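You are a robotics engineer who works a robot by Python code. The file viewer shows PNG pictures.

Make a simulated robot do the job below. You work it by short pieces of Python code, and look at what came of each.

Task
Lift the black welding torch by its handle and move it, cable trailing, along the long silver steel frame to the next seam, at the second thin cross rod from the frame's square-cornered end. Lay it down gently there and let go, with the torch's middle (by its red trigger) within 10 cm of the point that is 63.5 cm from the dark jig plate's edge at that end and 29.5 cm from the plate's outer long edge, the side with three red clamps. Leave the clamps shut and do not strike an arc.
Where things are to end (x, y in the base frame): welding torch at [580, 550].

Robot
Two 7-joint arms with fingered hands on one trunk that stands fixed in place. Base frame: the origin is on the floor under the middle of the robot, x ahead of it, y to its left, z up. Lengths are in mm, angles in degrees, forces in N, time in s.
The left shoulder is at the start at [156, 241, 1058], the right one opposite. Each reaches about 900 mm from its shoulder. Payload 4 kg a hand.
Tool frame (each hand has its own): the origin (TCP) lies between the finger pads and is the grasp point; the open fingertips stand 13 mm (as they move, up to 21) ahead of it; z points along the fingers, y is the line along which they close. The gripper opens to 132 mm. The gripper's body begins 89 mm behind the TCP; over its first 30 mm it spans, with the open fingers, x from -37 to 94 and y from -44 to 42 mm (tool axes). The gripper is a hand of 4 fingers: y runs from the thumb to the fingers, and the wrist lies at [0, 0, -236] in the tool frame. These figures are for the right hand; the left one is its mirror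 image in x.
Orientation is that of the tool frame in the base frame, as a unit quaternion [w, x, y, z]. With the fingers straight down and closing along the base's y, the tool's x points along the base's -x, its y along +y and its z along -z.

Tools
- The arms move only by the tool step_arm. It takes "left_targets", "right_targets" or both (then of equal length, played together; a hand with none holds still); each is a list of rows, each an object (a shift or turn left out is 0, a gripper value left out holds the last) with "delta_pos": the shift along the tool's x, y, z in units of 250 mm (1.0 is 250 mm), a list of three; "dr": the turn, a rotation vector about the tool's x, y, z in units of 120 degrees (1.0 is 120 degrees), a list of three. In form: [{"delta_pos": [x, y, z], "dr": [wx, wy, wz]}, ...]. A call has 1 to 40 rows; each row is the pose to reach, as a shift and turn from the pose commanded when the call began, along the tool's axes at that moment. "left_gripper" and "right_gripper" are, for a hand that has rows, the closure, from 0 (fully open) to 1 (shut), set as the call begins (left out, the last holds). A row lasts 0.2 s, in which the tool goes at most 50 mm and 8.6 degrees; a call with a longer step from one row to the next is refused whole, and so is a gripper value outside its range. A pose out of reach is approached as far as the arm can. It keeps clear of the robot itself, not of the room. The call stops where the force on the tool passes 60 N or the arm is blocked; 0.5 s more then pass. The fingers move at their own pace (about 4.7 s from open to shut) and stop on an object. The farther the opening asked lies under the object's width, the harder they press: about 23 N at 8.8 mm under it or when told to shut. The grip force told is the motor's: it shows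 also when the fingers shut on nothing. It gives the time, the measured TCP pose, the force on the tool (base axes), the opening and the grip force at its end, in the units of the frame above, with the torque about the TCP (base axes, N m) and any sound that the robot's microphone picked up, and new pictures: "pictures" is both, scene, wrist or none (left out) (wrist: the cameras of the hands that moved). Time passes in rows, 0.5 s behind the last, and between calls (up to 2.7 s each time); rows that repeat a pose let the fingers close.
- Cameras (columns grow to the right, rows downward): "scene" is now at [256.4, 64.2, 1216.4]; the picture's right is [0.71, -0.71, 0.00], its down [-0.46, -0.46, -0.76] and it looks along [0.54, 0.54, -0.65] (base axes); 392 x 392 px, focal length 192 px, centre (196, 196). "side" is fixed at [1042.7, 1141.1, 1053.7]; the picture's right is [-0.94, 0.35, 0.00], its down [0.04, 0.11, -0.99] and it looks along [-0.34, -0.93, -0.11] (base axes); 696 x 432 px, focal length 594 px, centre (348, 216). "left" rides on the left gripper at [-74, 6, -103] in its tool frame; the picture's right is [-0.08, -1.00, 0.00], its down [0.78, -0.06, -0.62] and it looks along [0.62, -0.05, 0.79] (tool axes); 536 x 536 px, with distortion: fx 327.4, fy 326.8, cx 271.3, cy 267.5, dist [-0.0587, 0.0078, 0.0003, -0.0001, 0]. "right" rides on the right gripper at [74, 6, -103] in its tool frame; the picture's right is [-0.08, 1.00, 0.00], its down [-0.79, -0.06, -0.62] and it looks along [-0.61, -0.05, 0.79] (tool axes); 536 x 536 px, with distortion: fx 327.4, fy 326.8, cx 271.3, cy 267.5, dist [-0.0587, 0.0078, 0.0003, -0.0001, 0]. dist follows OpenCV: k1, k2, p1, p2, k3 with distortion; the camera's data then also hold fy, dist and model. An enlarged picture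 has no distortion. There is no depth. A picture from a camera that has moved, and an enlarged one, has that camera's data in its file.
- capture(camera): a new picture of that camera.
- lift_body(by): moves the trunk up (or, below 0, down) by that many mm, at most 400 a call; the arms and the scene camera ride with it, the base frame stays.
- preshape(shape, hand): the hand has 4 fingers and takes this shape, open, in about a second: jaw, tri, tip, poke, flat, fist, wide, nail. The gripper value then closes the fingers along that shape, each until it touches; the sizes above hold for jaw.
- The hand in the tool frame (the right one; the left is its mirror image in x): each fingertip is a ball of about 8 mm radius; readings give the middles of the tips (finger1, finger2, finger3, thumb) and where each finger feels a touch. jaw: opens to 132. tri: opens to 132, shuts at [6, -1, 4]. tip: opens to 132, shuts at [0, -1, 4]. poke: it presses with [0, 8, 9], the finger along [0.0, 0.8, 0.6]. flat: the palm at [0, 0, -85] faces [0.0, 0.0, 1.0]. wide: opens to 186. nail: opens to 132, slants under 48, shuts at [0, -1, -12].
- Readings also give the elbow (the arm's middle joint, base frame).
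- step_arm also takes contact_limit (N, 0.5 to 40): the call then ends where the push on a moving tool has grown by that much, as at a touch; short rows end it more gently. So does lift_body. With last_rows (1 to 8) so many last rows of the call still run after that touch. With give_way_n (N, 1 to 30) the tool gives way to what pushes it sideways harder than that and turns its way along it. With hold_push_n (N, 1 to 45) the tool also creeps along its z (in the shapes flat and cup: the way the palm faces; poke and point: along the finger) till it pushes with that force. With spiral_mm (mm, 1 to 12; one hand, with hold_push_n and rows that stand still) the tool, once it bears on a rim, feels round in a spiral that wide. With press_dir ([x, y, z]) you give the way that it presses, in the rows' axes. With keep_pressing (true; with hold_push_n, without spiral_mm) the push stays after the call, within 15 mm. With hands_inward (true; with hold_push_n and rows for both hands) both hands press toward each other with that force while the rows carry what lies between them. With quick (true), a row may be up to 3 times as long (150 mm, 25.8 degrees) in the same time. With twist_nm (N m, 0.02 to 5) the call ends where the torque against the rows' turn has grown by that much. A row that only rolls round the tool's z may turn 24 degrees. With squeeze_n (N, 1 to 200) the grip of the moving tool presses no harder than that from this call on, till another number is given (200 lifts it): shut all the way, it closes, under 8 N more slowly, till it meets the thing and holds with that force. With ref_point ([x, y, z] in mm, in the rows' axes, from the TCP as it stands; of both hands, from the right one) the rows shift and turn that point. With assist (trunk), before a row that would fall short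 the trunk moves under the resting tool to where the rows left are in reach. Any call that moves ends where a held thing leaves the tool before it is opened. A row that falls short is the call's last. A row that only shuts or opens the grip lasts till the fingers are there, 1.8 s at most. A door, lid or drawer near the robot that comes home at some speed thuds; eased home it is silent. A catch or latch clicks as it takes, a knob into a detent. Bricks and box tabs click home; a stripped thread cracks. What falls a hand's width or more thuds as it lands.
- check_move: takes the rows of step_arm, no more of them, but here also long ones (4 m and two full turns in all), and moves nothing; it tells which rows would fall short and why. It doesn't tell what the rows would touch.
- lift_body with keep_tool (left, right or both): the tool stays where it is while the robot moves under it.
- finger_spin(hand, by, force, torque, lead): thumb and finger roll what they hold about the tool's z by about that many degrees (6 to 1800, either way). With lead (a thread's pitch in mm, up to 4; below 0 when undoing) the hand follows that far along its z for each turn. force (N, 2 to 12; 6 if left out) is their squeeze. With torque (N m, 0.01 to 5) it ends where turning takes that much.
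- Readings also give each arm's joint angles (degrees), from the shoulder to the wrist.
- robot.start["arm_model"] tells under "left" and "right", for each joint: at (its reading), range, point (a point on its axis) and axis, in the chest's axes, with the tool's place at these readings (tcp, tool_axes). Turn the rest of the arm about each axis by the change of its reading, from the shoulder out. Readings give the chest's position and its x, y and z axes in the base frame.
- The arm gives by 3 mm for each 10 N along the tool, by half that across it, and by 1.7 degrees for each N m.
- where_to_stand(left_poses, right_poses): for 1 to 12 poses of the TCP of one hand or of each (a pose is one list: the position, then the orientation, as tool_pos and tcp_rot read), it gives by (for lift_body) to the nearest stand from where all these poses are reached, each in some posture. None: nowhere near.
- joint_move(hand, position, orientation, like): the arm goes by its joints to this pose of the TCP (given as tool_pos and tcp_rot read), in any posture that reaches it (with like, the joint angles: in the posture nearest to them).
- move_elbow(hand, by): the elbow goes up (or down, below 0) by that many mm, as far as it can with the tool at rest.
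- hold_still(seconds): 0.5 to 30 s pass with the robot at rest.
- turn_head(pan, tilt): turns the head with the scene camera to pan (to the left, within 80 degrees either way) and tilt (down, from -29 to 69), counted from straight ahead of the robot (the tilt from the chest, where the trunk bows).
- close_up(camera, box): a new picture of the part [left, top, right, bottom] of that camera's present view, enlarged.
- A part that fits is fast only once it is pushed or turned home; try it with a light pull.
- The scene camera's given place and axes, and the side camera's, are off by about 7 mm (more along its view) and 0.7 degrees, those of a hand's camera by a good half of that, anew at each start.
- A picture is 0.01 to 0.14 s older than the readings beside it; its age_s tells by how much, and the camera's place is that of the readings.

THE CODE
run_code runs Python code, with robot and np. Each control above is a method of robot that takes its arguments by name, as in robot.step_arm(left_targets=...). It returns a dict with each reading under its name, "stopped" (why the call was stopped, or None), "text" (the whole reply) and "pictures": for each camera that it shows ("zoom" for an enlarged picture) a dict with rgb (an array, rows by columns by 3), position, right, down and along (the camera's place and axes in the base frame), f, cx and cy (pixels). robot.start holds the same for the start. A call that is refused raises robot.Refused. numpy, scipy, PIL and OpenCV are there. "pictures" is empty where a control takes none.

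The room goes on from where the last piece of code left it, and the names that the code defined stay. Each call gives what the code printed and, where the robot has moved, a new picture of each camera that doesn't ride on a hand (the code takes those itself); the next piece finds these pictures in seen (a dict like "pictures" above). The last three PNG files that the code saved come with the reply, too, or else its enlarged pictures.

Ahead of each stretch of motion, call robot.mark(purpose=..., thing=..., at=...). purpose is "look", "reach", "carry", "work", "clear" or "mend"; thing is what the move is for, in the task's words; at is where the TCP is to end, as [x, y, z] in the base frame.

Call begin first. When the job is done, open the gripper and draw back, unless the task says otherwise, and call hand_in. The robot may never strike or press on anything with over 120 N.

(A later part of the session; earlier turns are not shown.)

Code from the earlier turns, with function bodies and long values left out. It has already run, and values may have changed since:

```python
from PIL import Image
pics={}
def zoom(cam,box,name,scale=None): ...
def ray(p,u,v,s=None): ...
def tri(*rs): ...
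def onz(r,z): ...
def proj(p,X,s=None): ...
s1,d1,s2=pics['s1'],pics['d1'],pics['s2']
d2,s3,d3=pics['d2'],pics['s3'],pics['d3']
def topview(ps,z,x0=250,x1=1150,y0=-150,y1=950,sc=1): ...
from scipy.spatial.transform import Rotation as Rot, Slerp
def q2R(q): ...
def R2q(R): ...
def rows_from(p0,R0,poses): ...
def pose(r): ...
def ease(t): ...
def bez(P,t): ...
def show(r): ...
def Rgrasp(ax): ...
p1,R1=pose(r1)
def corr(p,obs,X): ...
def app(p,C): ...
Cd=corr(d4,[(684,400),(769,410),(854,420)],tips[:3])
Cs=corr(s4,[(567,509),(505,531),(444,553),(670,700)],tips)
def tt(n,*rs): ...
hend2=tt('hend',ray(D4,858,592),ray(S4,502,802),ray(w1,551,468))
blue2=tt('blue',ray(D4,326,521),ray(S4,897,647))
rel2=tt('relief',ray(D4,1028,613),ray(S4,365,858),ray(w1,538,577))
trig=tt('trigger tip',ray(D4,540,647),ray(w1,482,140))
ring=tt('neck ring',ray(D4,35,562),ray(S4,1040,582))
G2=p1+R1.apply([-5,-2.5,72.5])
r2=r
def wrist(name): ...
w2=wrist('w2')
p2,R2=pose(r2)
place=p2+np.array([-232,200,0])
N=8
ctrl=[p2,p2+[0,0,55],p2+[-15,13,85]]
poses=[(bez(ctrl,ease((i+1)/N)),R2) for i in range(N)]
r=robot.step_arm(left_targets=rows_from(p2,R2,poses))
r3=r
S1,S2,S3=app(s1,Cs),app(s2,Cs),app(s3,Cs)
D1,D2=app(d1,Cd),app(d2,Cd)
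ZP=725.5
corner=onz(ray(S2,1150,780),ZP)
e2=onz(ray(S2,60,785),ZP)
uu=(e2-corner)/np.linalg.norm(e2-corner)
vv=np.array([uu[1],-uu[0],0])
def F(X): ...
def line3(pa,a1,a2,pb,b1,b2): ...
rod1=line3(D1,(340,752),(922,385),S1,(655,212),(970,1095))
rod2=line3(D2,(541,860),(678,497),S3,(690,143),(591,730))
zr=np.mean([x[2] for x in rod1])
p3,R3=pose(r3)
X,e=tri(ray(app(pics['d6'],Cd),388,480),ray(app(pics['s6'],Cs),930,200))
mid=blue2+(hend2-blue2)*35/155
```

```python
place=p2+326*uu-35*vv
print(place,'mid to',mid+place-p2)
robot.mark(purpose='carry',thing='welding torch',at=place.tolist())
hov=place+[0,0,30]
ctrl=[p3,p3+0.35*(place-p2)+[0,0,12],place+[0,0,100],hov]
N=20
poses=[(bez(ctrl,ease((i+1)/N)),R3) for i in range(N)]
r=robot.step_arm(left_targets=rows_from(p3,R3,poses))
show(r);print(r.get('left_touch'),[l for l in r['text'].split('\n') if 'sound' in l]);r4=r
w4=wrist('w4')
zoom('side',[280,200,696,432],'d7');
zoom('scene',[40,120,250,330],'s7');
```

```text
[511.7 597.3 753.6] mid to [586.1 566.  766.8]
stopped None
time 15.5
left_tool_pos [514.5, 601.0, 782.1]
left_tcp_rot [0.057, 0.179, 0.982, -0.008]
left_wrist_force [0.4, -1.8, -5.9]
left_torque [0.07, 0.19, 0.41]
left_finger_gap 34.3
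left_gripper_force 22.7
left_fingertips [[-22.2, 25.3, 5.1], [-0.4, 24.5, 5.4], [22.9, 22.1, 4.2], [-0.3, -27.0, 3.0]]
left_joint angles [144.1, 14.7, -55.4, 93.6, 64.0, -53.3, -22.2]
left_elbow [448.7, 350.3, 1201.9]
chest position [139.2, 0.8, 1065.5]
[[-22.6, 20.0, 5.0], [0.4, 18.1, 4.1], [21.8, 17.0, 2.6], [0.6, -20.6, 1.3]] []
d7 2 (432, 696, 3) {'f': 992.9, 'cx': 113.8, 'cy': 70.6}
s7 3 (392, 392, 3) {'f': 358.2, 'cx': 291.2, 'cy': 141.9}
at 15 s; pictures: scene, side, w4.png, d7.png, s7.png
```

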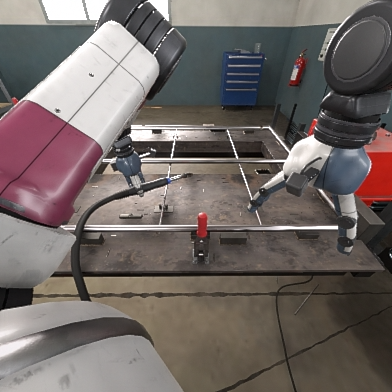

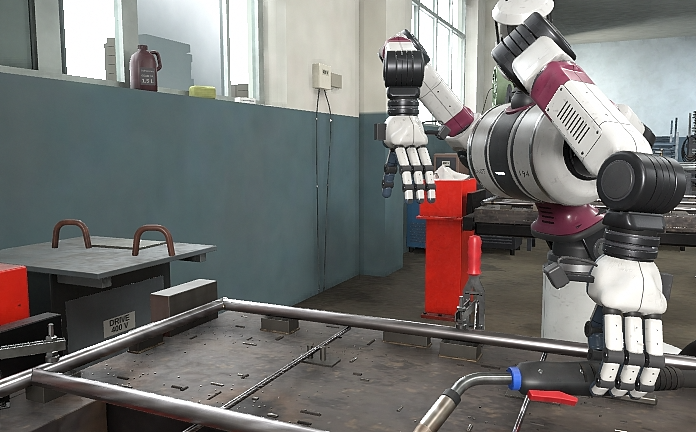

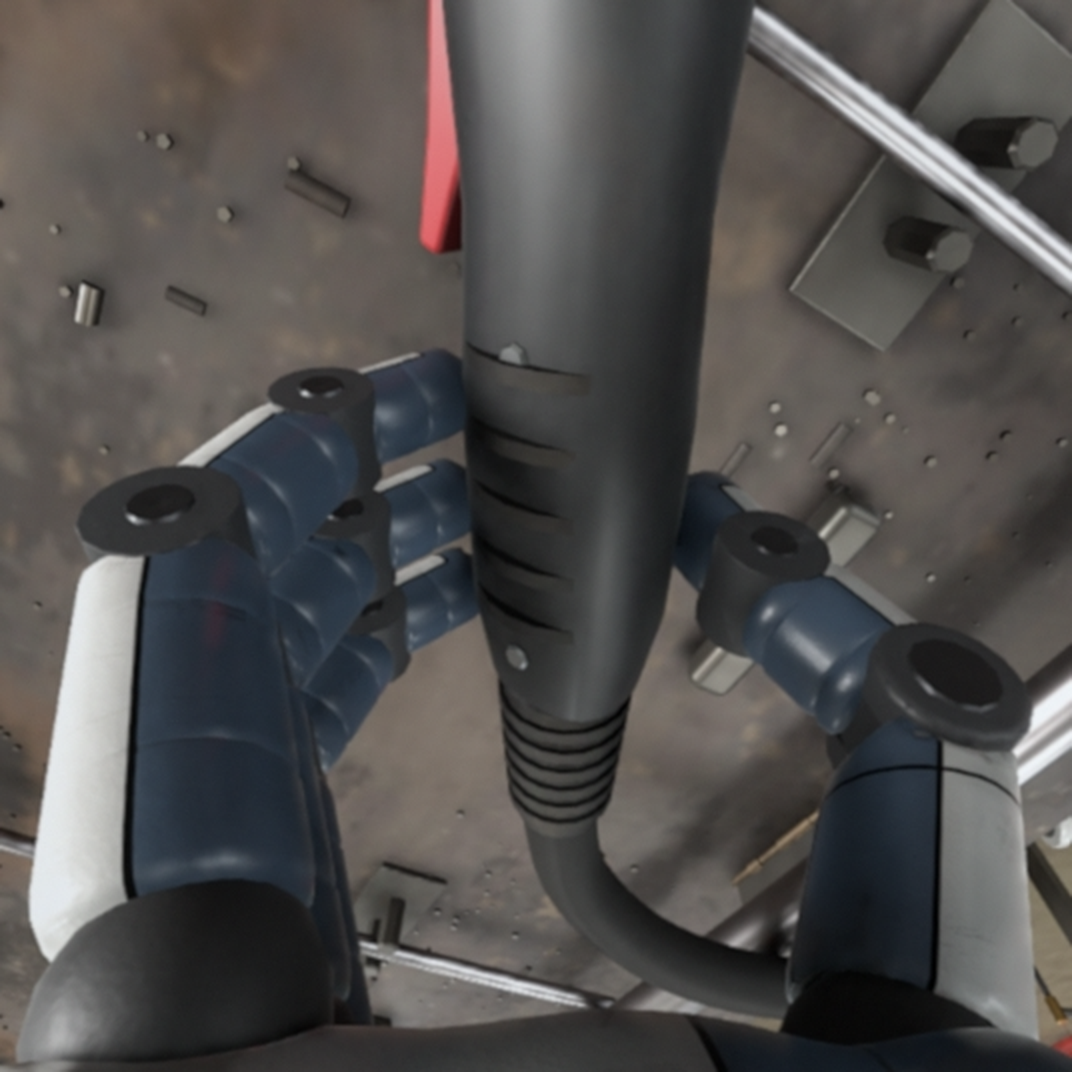

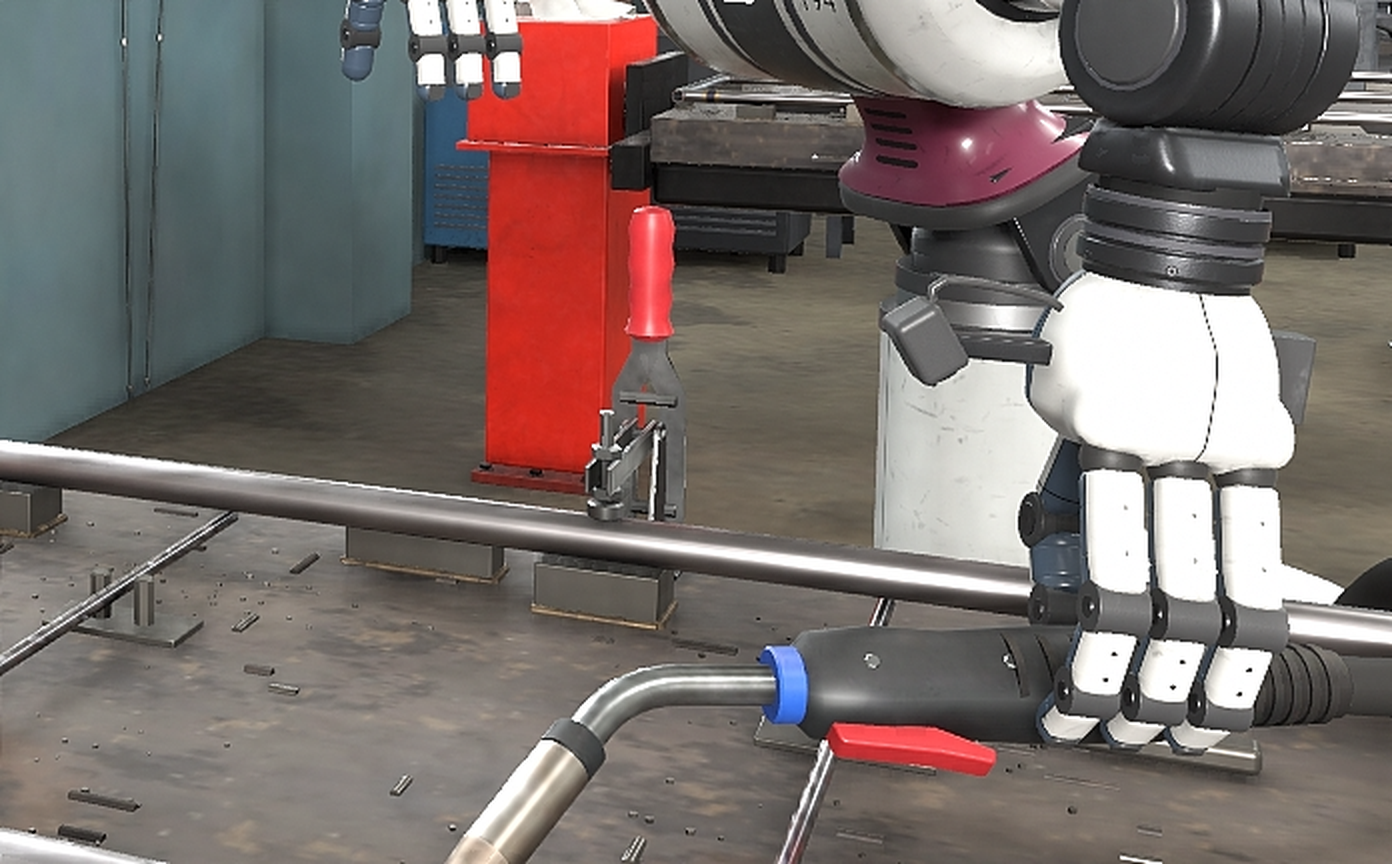

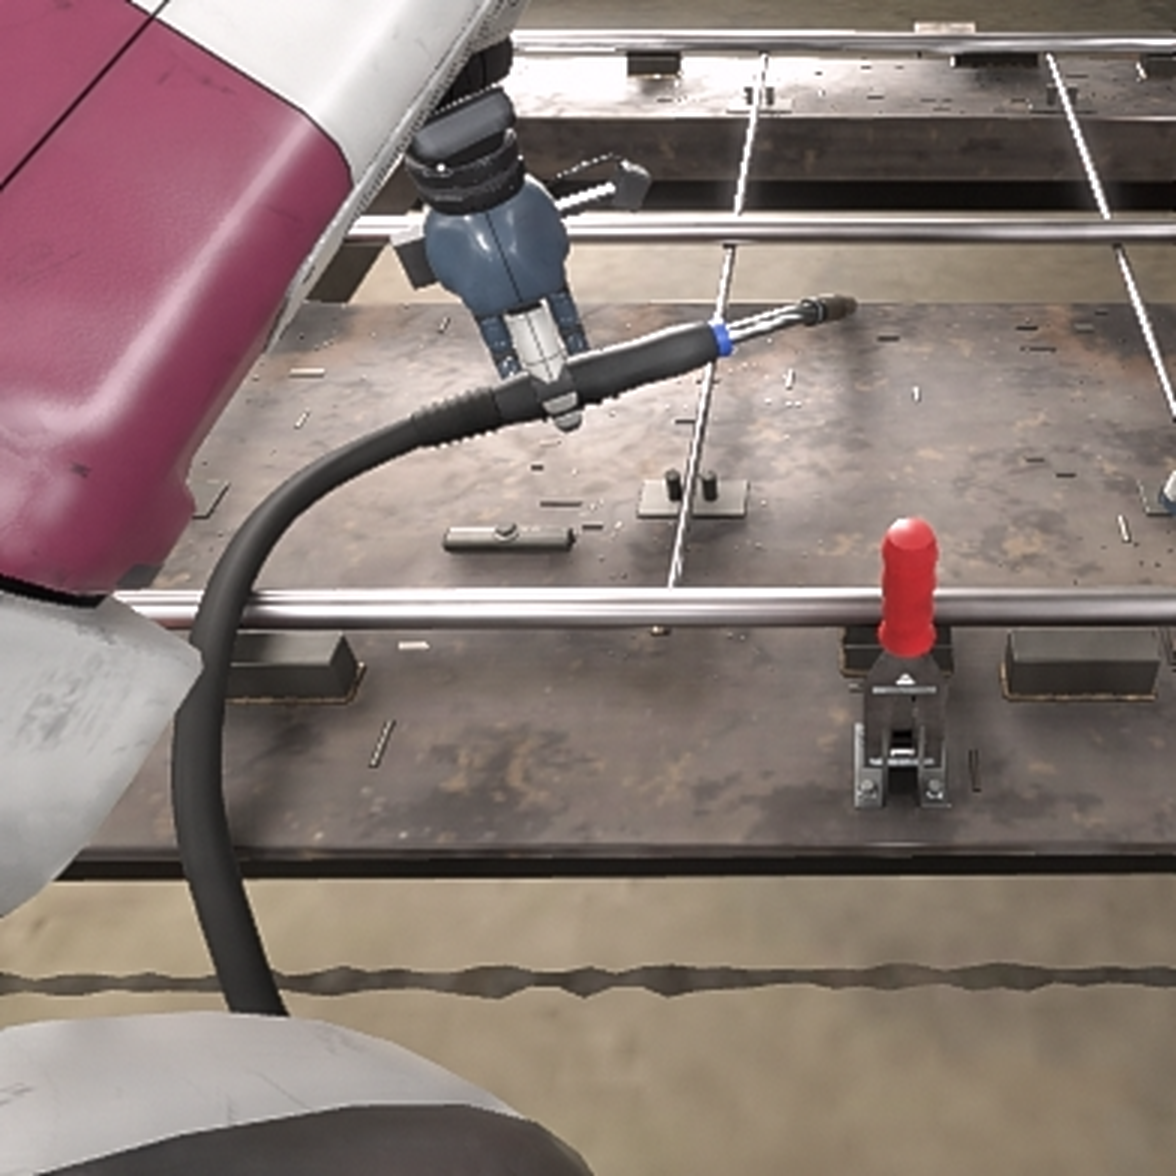

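```python
p4,R4=pose(r4)
zoom('scene',[105,150,205,250],'s8');zoom('side',[400,330,620,432],'d8')
S7,D7=app(pics['s7'],Cs),app(pics['d7'],Cd)
def t4(n,*rs):
    X,e=tri(*rs);print(n,F(X),e,'tool',R4.inv().apply(X-p4));return X
b4=t4('blue',ray(S7,722,339),ray(D7,785,685))
e4=t4('relief',ray(S7,415,430),ray(D7,1335,684),ray(w4,561,803))
g4=t4('ring',ray(S7,812,312),ray(D7,574,746))
t4('trig',ray(D7,990,762),ray(w4,436,246))
print('tcp',F(p4)); d=F(b4)-F(e4);print('yaw',np.degrees(np.arctan2(d[1],-d[0])),'pitch',np.degrees(np.arcsin(d[2]/np.linalg.norm(d))))
d=F(blue2)-F(rel2);print('start yaw',np.degrees(np.arctan2(d[1],-d[0])),'pitch',np.degrees(np.arcsin(d[2]/np.linalg.norm(d))))
print('bar',[F(onz(ray(w4,*a),735)) for a in((693,680),(722,695),(845,503),(878,520))])
print('rod',[F(onz(ray(w4,*a),750)) for a in((760,30),(1065,268))],'start',[F(onz(ray(w2,*a),750)) for a in((850,5),(1065,170))])
```

```text
s8 3 (392, 392, 3) {'f': 752.2, 'cx': 356.7, 'cy': 180.3}
d8 2 (432, 696, 3) {'f': 1877.5, 'cx': -164.5, 'cy': -251.3}
blue [622.5 338.   61. ] [2.3, 2.3] tool [-113.6    0.6    8.7]
relief [802.5 243.2  57.6] [1.3, 1.7, 1.3] tool [ 88.5 -10.9 -11.3]
ring [561.4 391.2  47.8] [1.0, 1.0] tool [-189.3   23.6   30.9]
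trig [694.  329.5  41.7] [0.3, 0.3] tool [-43.3  22.4  20.2]
tcp [725.9 290.2  56.6]
yaw 27.766037720607972 pitch 0.9396360845922638
start yaw 23.61553659547176 pitch 7.618492305765424
bar [array([780.9, 202.1,   9.5]), array([781.8, 189.3,   9.5]), array([705.4, 204.2,   9.5]), array([704.9, 191.9,   9.5])]
rod [array([635.3, 295.4,  24.5]), array([634.6, 212.3,  24.5])] start [array([306.2, 320.3,  24.5]), array([304.8, 275.1,  24.5])]
at 15 s; pictures: s8.png, d8.png
```

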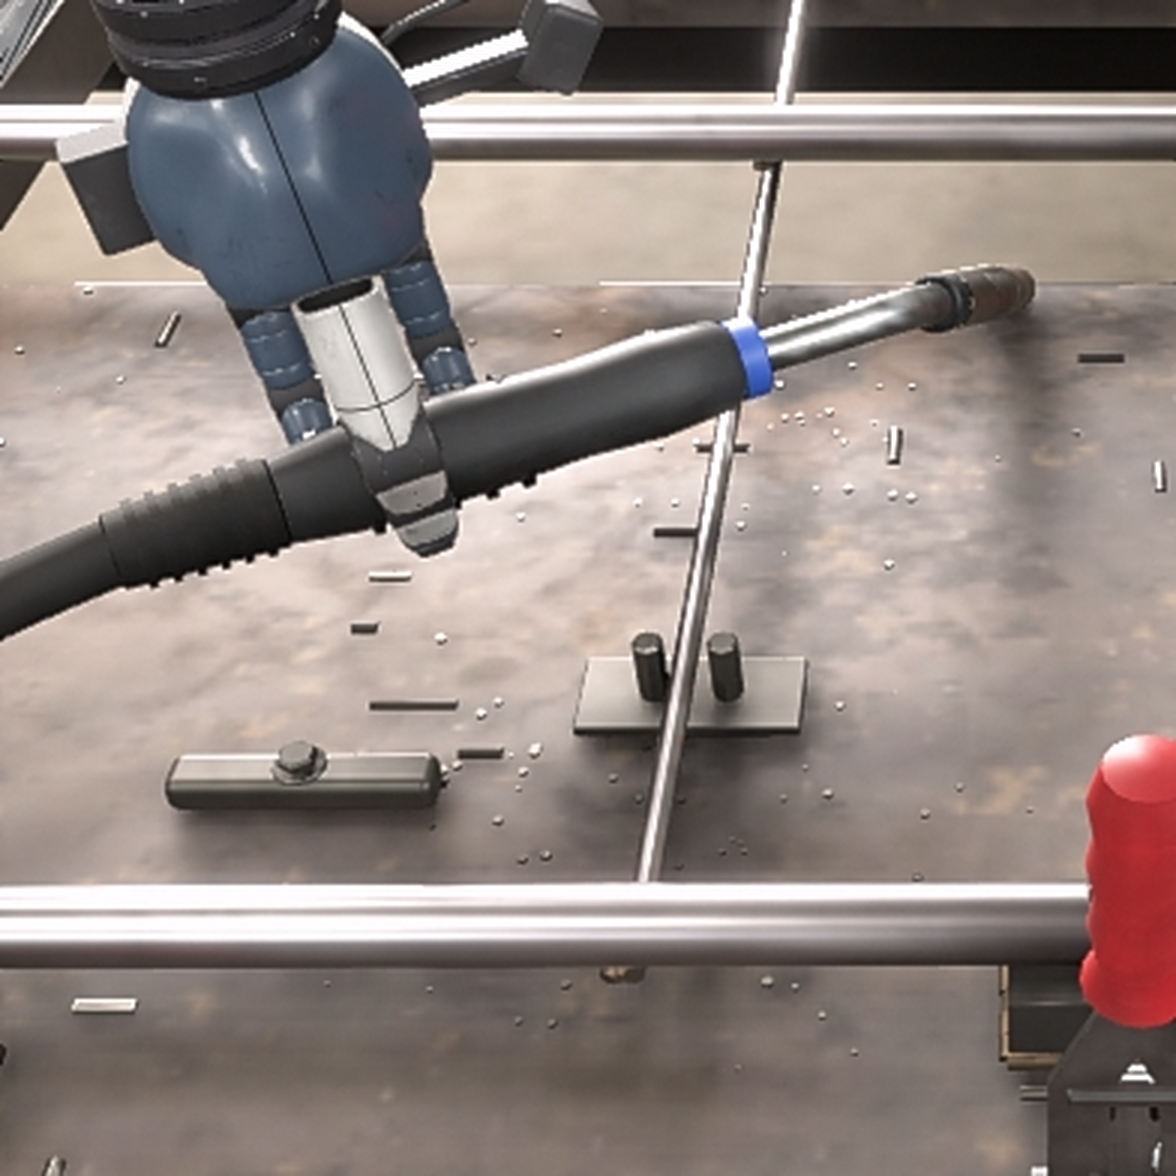

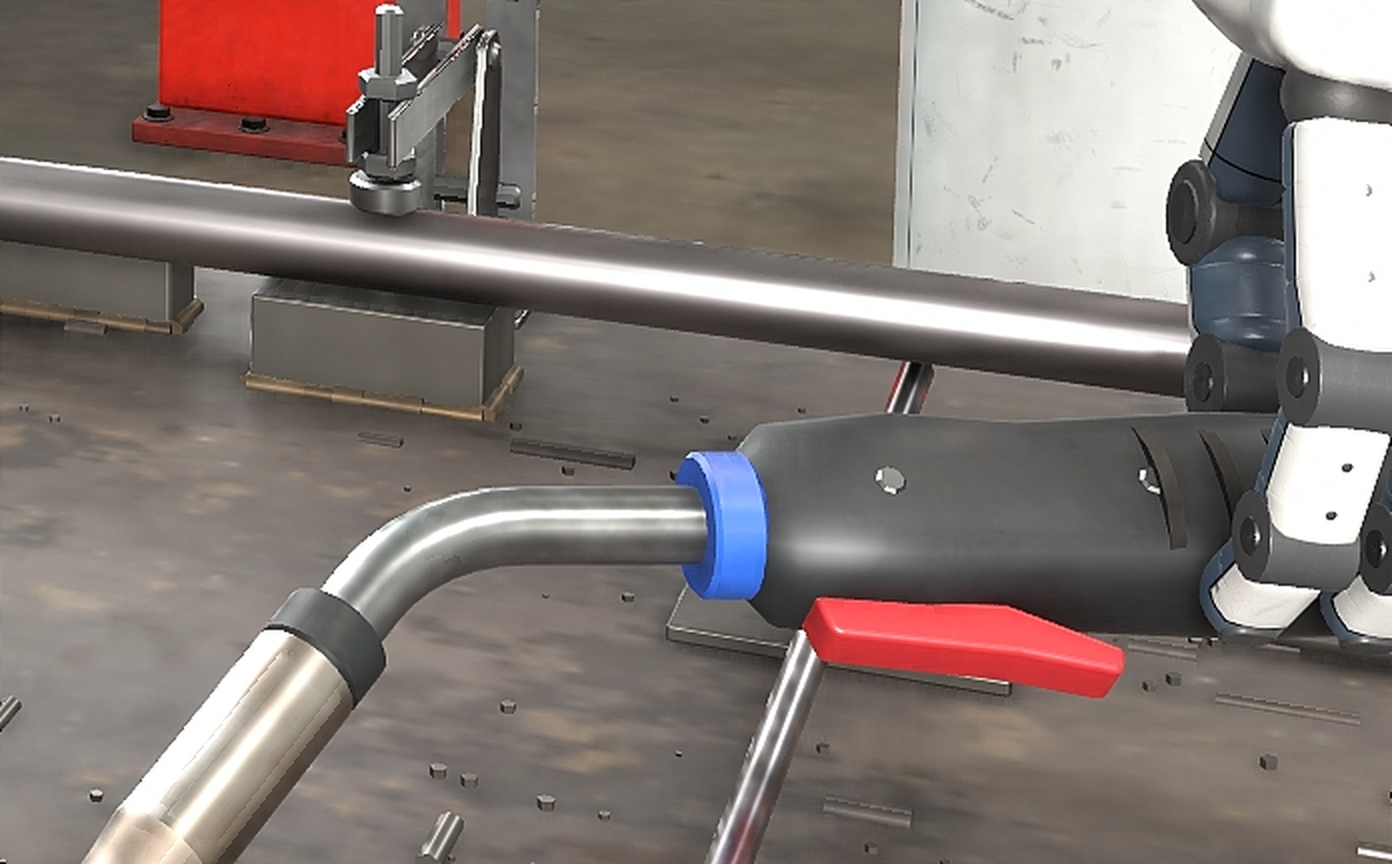

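```python
ydir=R4.apply([0,1,0])
Rd=Rot.from_euler('z',5.5,degrees=True)*Rot.from_rotvec(-np.radians(4.5)*ydir)
R5=Rd*R4
blue_goal=corner+621*uu+331*vv+[0,0,45]
p5=blue_goal-Rd.apply(b4-p4)
print(F(p5));p5[2]=ZP+29
print('relief',F(p5+Rd.apply(e4-p4)),'ring',F(p5+Rd.apply(g4-p4)),p5)
robot.mark(purpose='carry',thing='welding torch',at=p5.tolist())
sl=Slerp([0,1],Rot.concatenate([R4,R5]))
N=12;poses=[]
for i in range(N):
    t=(i+1)/N;a=ease(min(1,t/0.65));b=ease(t)
    p=p4+(p5-p4)*np.array([a,a,b]);poses.append((p,sl(a)))
r=robot.step_arm(left_targets=rows_from(p4,R4,poses),contact_limit=7)
show(r);print(r.get('left_touch'),[l for l in r['text'].split('\n') if 'sound' in l]);r5=r
print(F(pose(r)[0]))
w5=wrist('w5')
zoom('scene',[105,150,205,250],'s9');zoom('side',[400,290,696,432],'d9');
```

```text
[718.7 273.9  31.7]
relief [790.3 219.9  23. ] ring [564.5 390.3  35.2] [508.  584.4 754.5]
stopped stopped in row 12 (left hand): the force on the tool changed by as much as was asked; the commanded pose now lies on the row's line, as far along as the tool got
time 18.3
left_tool_pos [507.1, 584.1, 762.0]
left_tcp_rot [0.1, 0.136, 0.986, -0.006]
left_wrist_force [0.2, 0.6, -1.3]
left_torque [0.22, 0.0, 0.09]
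left_finger_gap 34.5
left_gripper_force 22.7
left_fingertips [[-23.2, 23.4, 3.8], [-0.2, 23.7, 4.0], [22.9, 22.1, 4.2], [-0.3, -27.0, 3.0]]
left_joint angles [146.9, 16.9, -51.4, 100.4, 71.1, -46.5, -27.2]
left_elbow [437.6, 362.7, 1215.2]
chest position [138.7, 0.6, 1065.6]
[[-23.4, 19.4, 3.7], [0.3, 17.8, 1.8], [22.1, 15.7, 1.5], [0.0, -20.8, 0.5]] []
[719.1 273.   36.5]
s9 3 (392, 392, 3) {'f': 752.2, 'cx': 356.7, 'cy': 180.3}
d9 2 (432, 696, 3) {'f': 1395.4, 'cx': -122.3, 'cy': -75.9}
at 18 s; pictures: scene, side, w5.png, s9.png, d9.png
```

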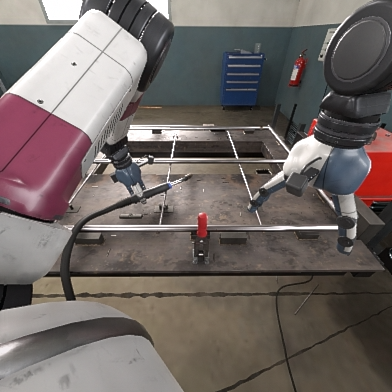

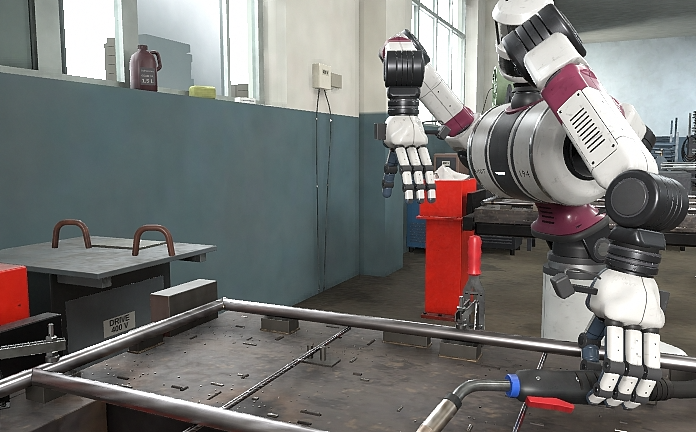

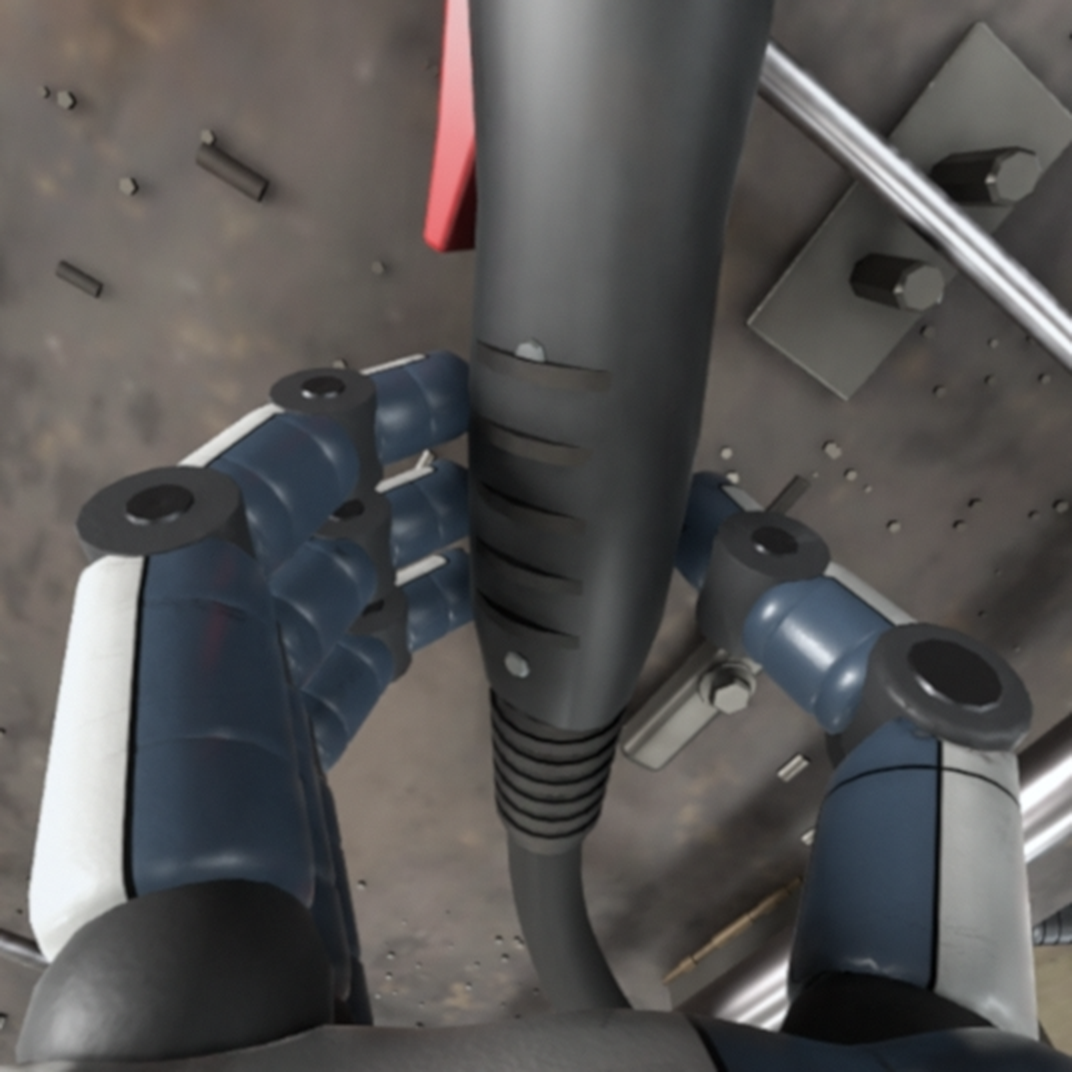

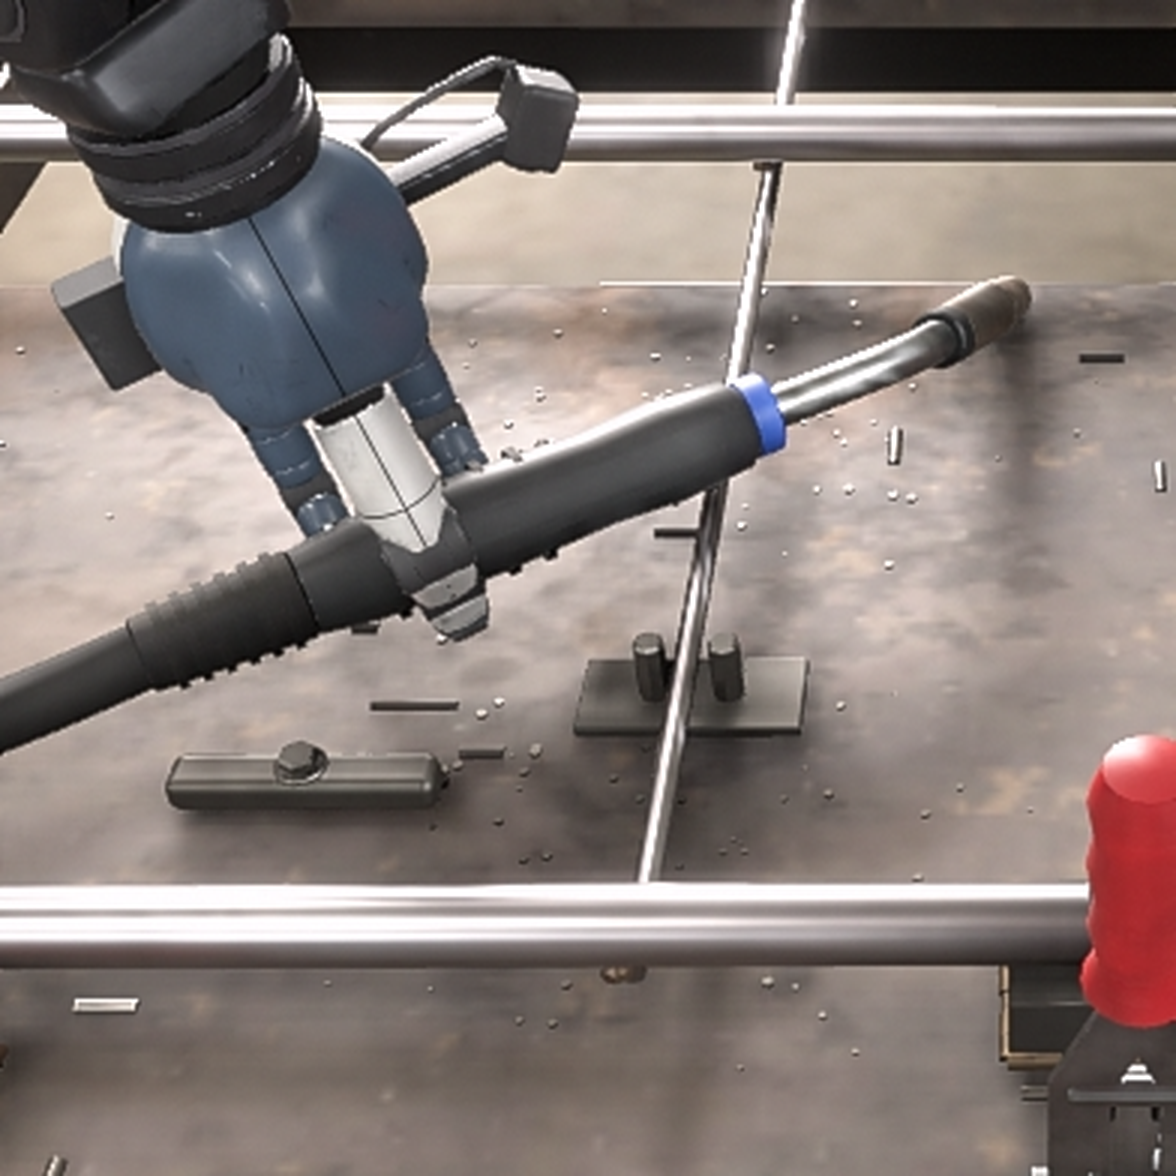

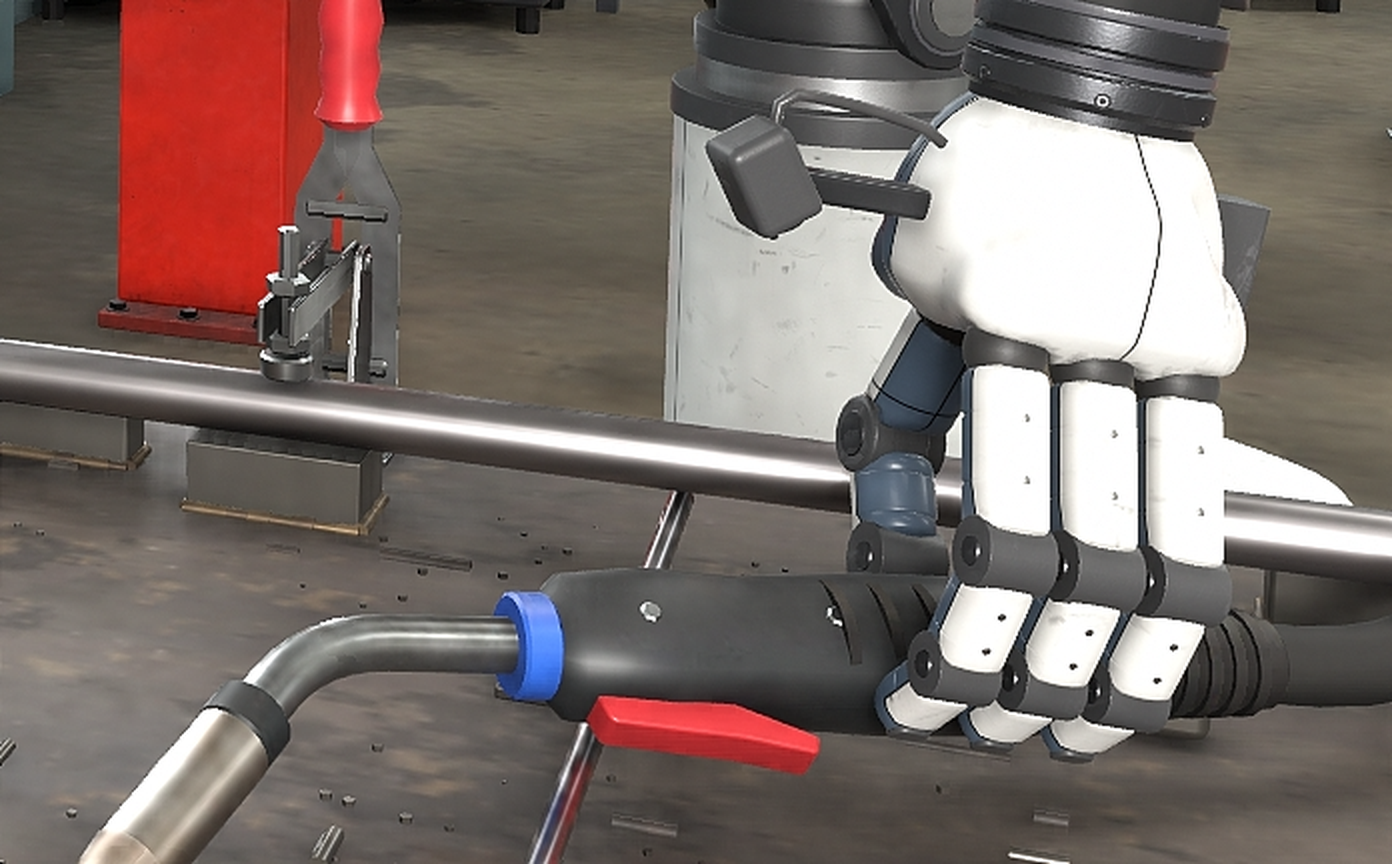

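```python
p5m,R5m=pose(r5)
S9,D9=app(pics['s9'],Cs),app(pics['d9'],Cd)
def t5(n,*rs):
    X,e=tri(*rs);print(n,F(X),e,'tool',R5m.inv().apply(X-p5m));return X
b5=t5('blue',ray(S9,758,414),ray(D9,532,645))
e5=t5('relief',ray(S9,143,655),ray(D9,1262,664),ray(w5,546,822))
g5=t5('ring',ray(S9,945,335),ray(D9,246,720))
tg=t5('trig',ray(D9,811,758),ray(w5,443,244))
def roll(b,e,g):
    a=(b-e)/np.linalg.norm(b-e);y=np.cross([0,0,1],a);y/=np.linalg.norm(y);z=np.cross(a,y);d=g-b
    return np.degrees(np.arctan2(-d@z,d@y)),np.hypot(d@z,d@y),d@a,np.degrees(np.arcsin(a[2]))
print(roll(blue2,rel2,ring),roll(b4,e4,g4),roll(b5,e5,g5))
print('nozzle',[F(onz(ray(S9,1018,294),ZP+h)) for h in(6,12)])
```

```text
blue [619.9 326.1  47.5] [1.6, 1.6] tool [-112.4   -2.6   11.5]
relief [793.  223.   34.7] [2.1, 2.1, 1.3] tool [ 87.5  -7.1 -16. ]
ring [560.3 383.9  39.1] [1.2, 1.2] tool [-189.5   18.1   36. ]
trig [689.4 314.5  25.1] [0.0, 0.0] tool [-43.   21.3  20.6]
(np.float64(39.84086778599206), np.float64(25.701120311839624), np.float64(78.46932351241318), np.float64(7.618492305765425)) (np.float64(37.86954318504999), np.float64(23.62633083435722), np.float64(78.70706417290599), np.float64(0.939636084592264)) (np.float64(35.31175053980047), np.float64(23.407694739509875), np.float64(80.1031477336716), np.float64(3.640587535344488))
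nozzle [array([534.2, 460.5,   6. ]), array([534.1, 451.4,  12. ])]
at 18 s; pictures: none, as the robot has not moved
```

```python
up=p5m+np.array([-25,0,170])
robot.mark(purpose='clear',thing='welding torch',at=up.tolist())
r=robot.step_arm(left_targets=[{'delta_pos':[0,0,0]}],left_gripper=0.44)
show(r);print(r.get('left_touch'),[l for l in r['text'].split('\n') if 'sound' in l]);r6=r
if not r.get('left_touch') and r['left_finger_gap']>58 and np.linalg.norm(r['left_wrist_force'])<2:
    p6,R6=pose(r)
    N=9
    poses=[(p6+(up-p6)*ease((i+1)/N),R6) for i in range(N)]
    r=robot.step_arm(left_targets=rows_from(p6,R6,poses),left_gripper=0.0)
    show(r);print(r.get('left_touch'),[l for l in r['text'].split('\n') if 'sound' in l]);r7=r
w6=wrist('w6')
zoom('scene',[105,150,205,250],'s10');zoom('side',[400,290,696,432],'d10');
```

```text
stopped None
time 20.1
left_tool_pos [507.3, 584.3, 762.2]
left_tcp_rot [0.1, 0.136, 0.986, -0.006]
left_wrist_force [0.3, 0.0, -1.1]
left_torque [0.01, 0.02, 0.02]
left_finger_gap 73.6
left_gripper_force 0.1
left_fingertips [[-21.9, 44.5, 5.5], [0.2, 44.7, 5.3], [23.0, 44.2, 5.0], [-0.4, -45.7, 3.6]]
left_joint angles [146.9, 16.9, -51.4, 100.3, 71.0, -46.6, -27.1]
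left_elbow [437.6, 362.7, 1215.2]
chest position [137.7, 0.1, 1066.6]
None []
stopped None
time 22.5
left_tool_pos [482.4, 585.1, 930.6]
left_tcp_rot [0.1, 0.14, 0.985, -0.012]
left_wrist_force [-0.3, 1.0, -0.1]
left_torque [-0.04, 0.02, 0.0]
left_finger_gap 131.9
left_gripper_force 0.2
left_fingertips [[-23.3, 73.3, 5.4], [0.0, 74.1, 4.6], [22.8, 74.4, 5.2], [0.0, -75.1, 4.2]]
left_joint angles [155.7, 5.0, -72.5, 101.3, 62.1, -69.8, -21.5]
left_elbow [419.9, 298.4, 1272.1]
chest position [138.5, 0.8, 1064.3]
None []
s10 3 (392, 392, 3) {'f': 752.2, 'cx': 356.7, 'cy': 180.3}
d10 2 (432, 696, 3) {'f': 1395.4, 'cx': -122.3, 'cy': -75.9}
at 23 s; pictures: scene, side, w6.png, s10.png, d10.png
```

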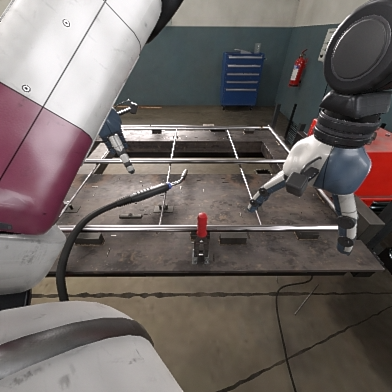

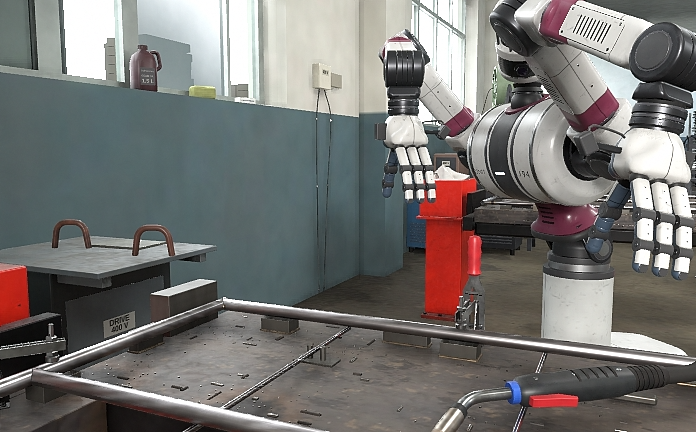

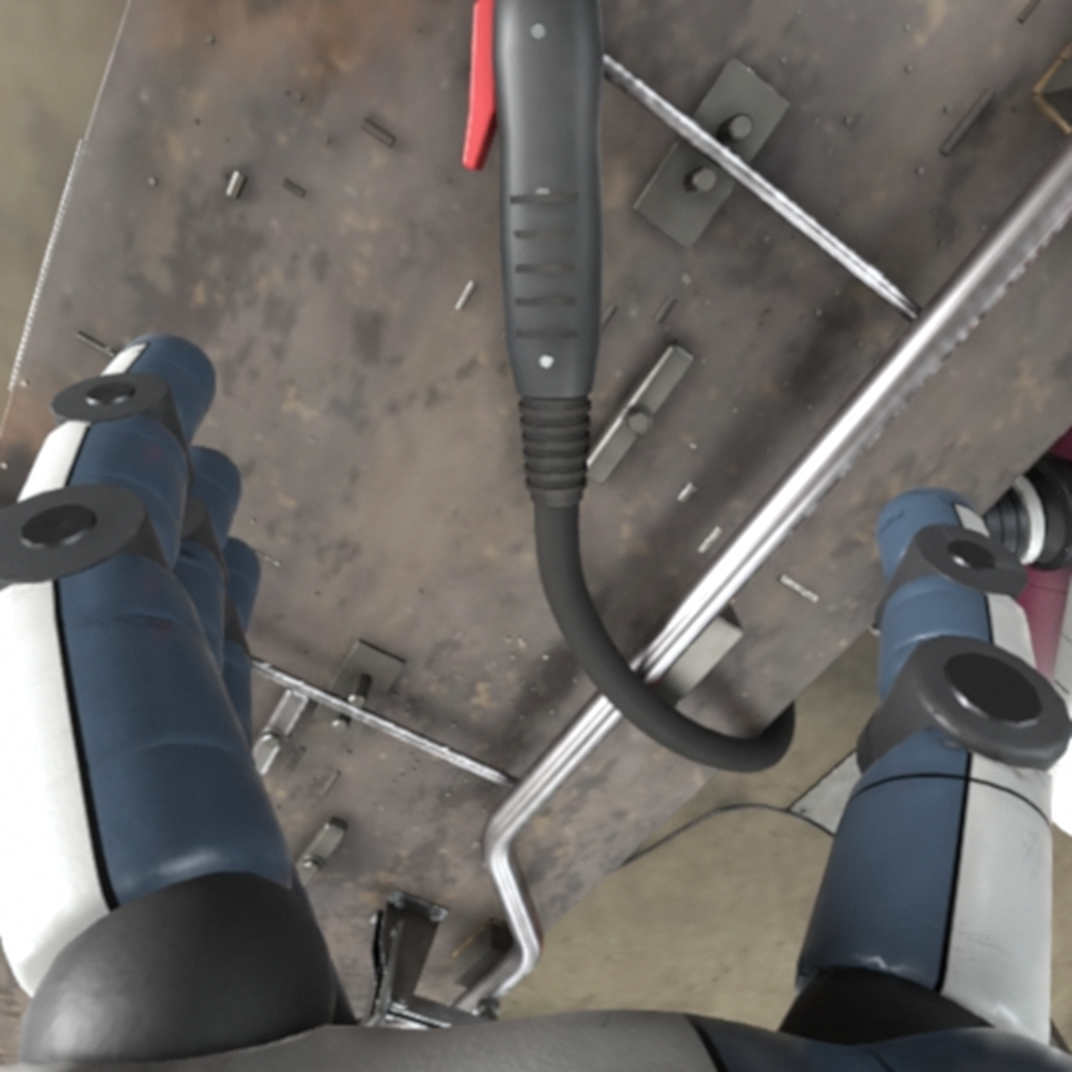

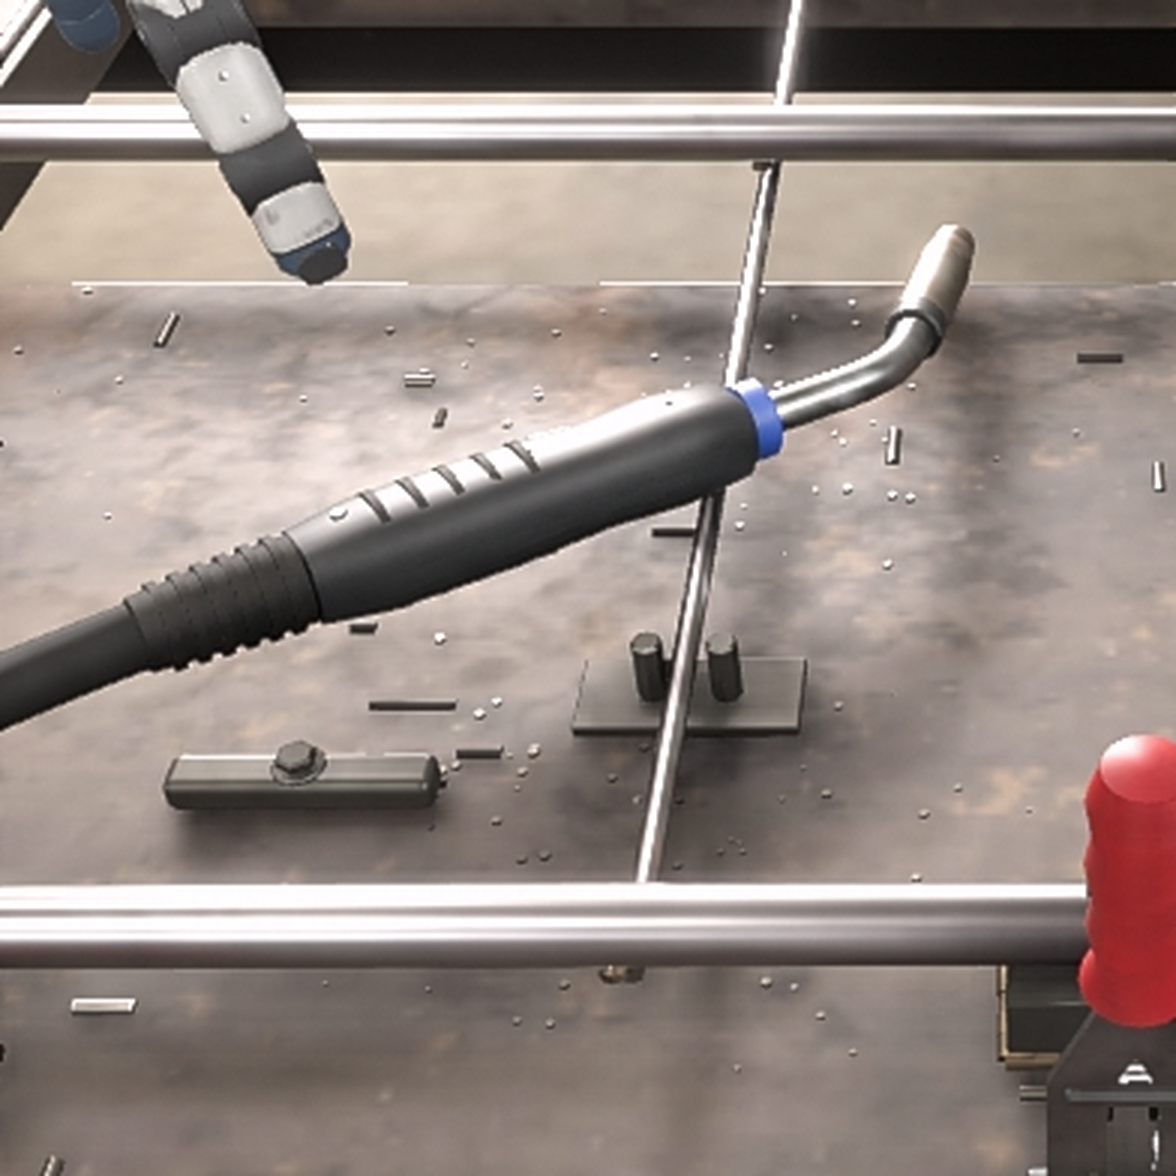

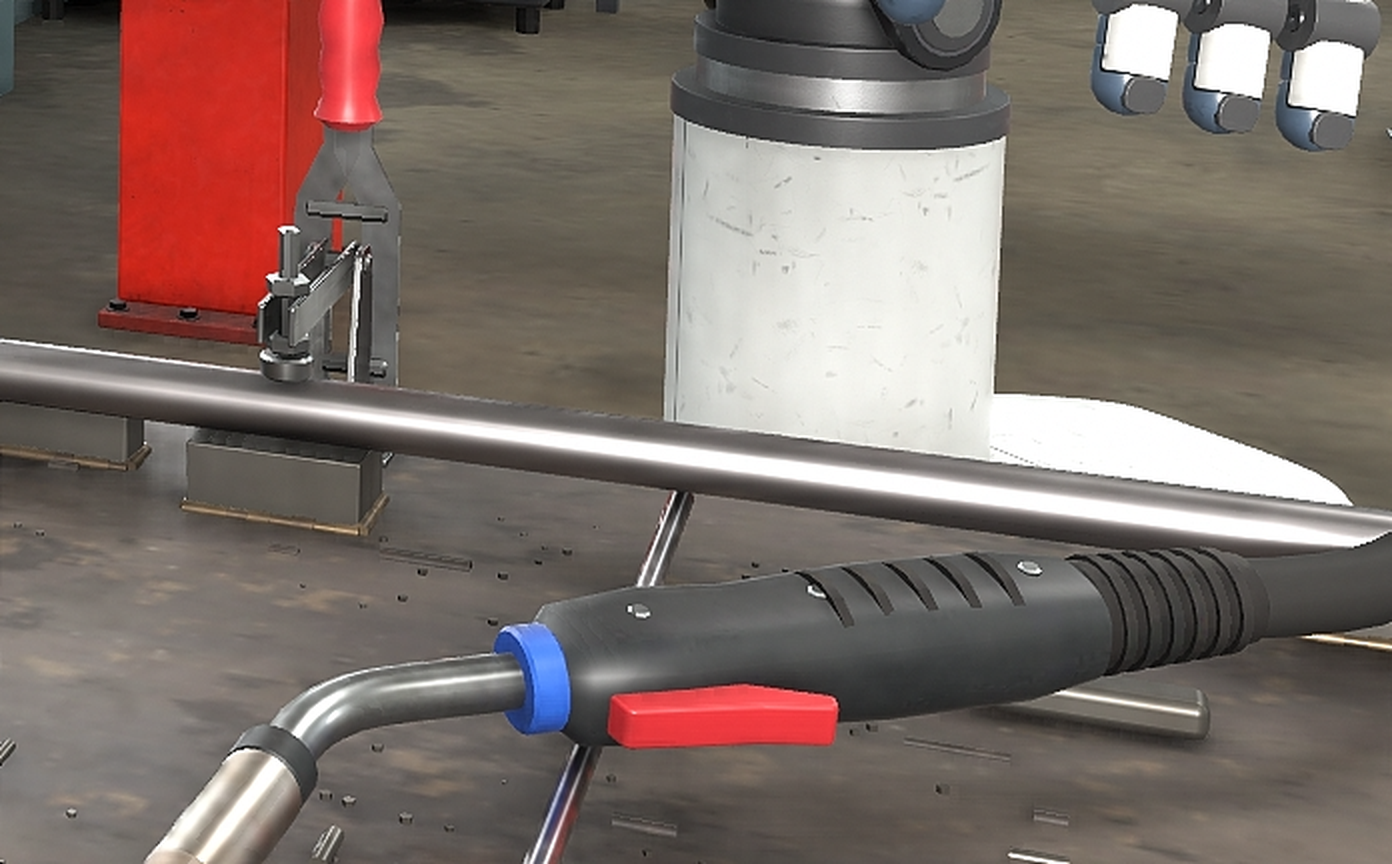

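```python
S10,D10=app(pics['s10'],Cs),app(pics['d10'],Cd)
b6,e=tri(ray(S10,755,418),ray(D10,535,679));print(F(b6),e)
e6,e=tri(ray(S10,140,635),ray(D10,1245,597),ray(w6,556,492));print(F(e6),e)
m=b6+(e6-b6)/np.linalg.norm(e6-b6)*35
print('middle',m,F(m),np.linalg.norm(m[:2]-[580,550]),np.linalg.norm(F(m)[:2]-[635,295]))
def bluec(p):
    a=p['rgb'].astype(int);k=(a[...,2]>150)&(a[...,2]-a[...,0]>90);k[:a.shape[0]//4]=0
    return np.argwhere(k).mean(0)
r=robot.hold_still(seconds=3);print([l for l in r['text'].split('\n') if 'sound' in l])
zoom('scene',[105,150,205,250],'s11');zoom('side',[400,290,696,432],'d11')
print(bluec(pics['s10']),bluec(pics['s11']),bluec(pics['d10']),bluec(pics['d11']))
```

```text
[621.6 332.2  41. ] [1.8, 1.8]
[787.2 217.1  48.7] [1.5, 3.7, 2.2]
middle [583.4 563.  767.8] [650.3 312.2  42.3] 13.400586842246032 23.05248864542181
[]
s11 3 (392, 392, 3) {'f': 752.2, 'cx': 356.7, 'cy': 180.3}
d11 2 (432, 696, 3) {'f': 1395.4, 'cx': -122.3, 'cy': -75.9}
[139.4 254.6] [139.7 254.6] [337. 272.] [337.  271.9]
at 26 s; pictures: scene, side, s11.png, d11.png
```

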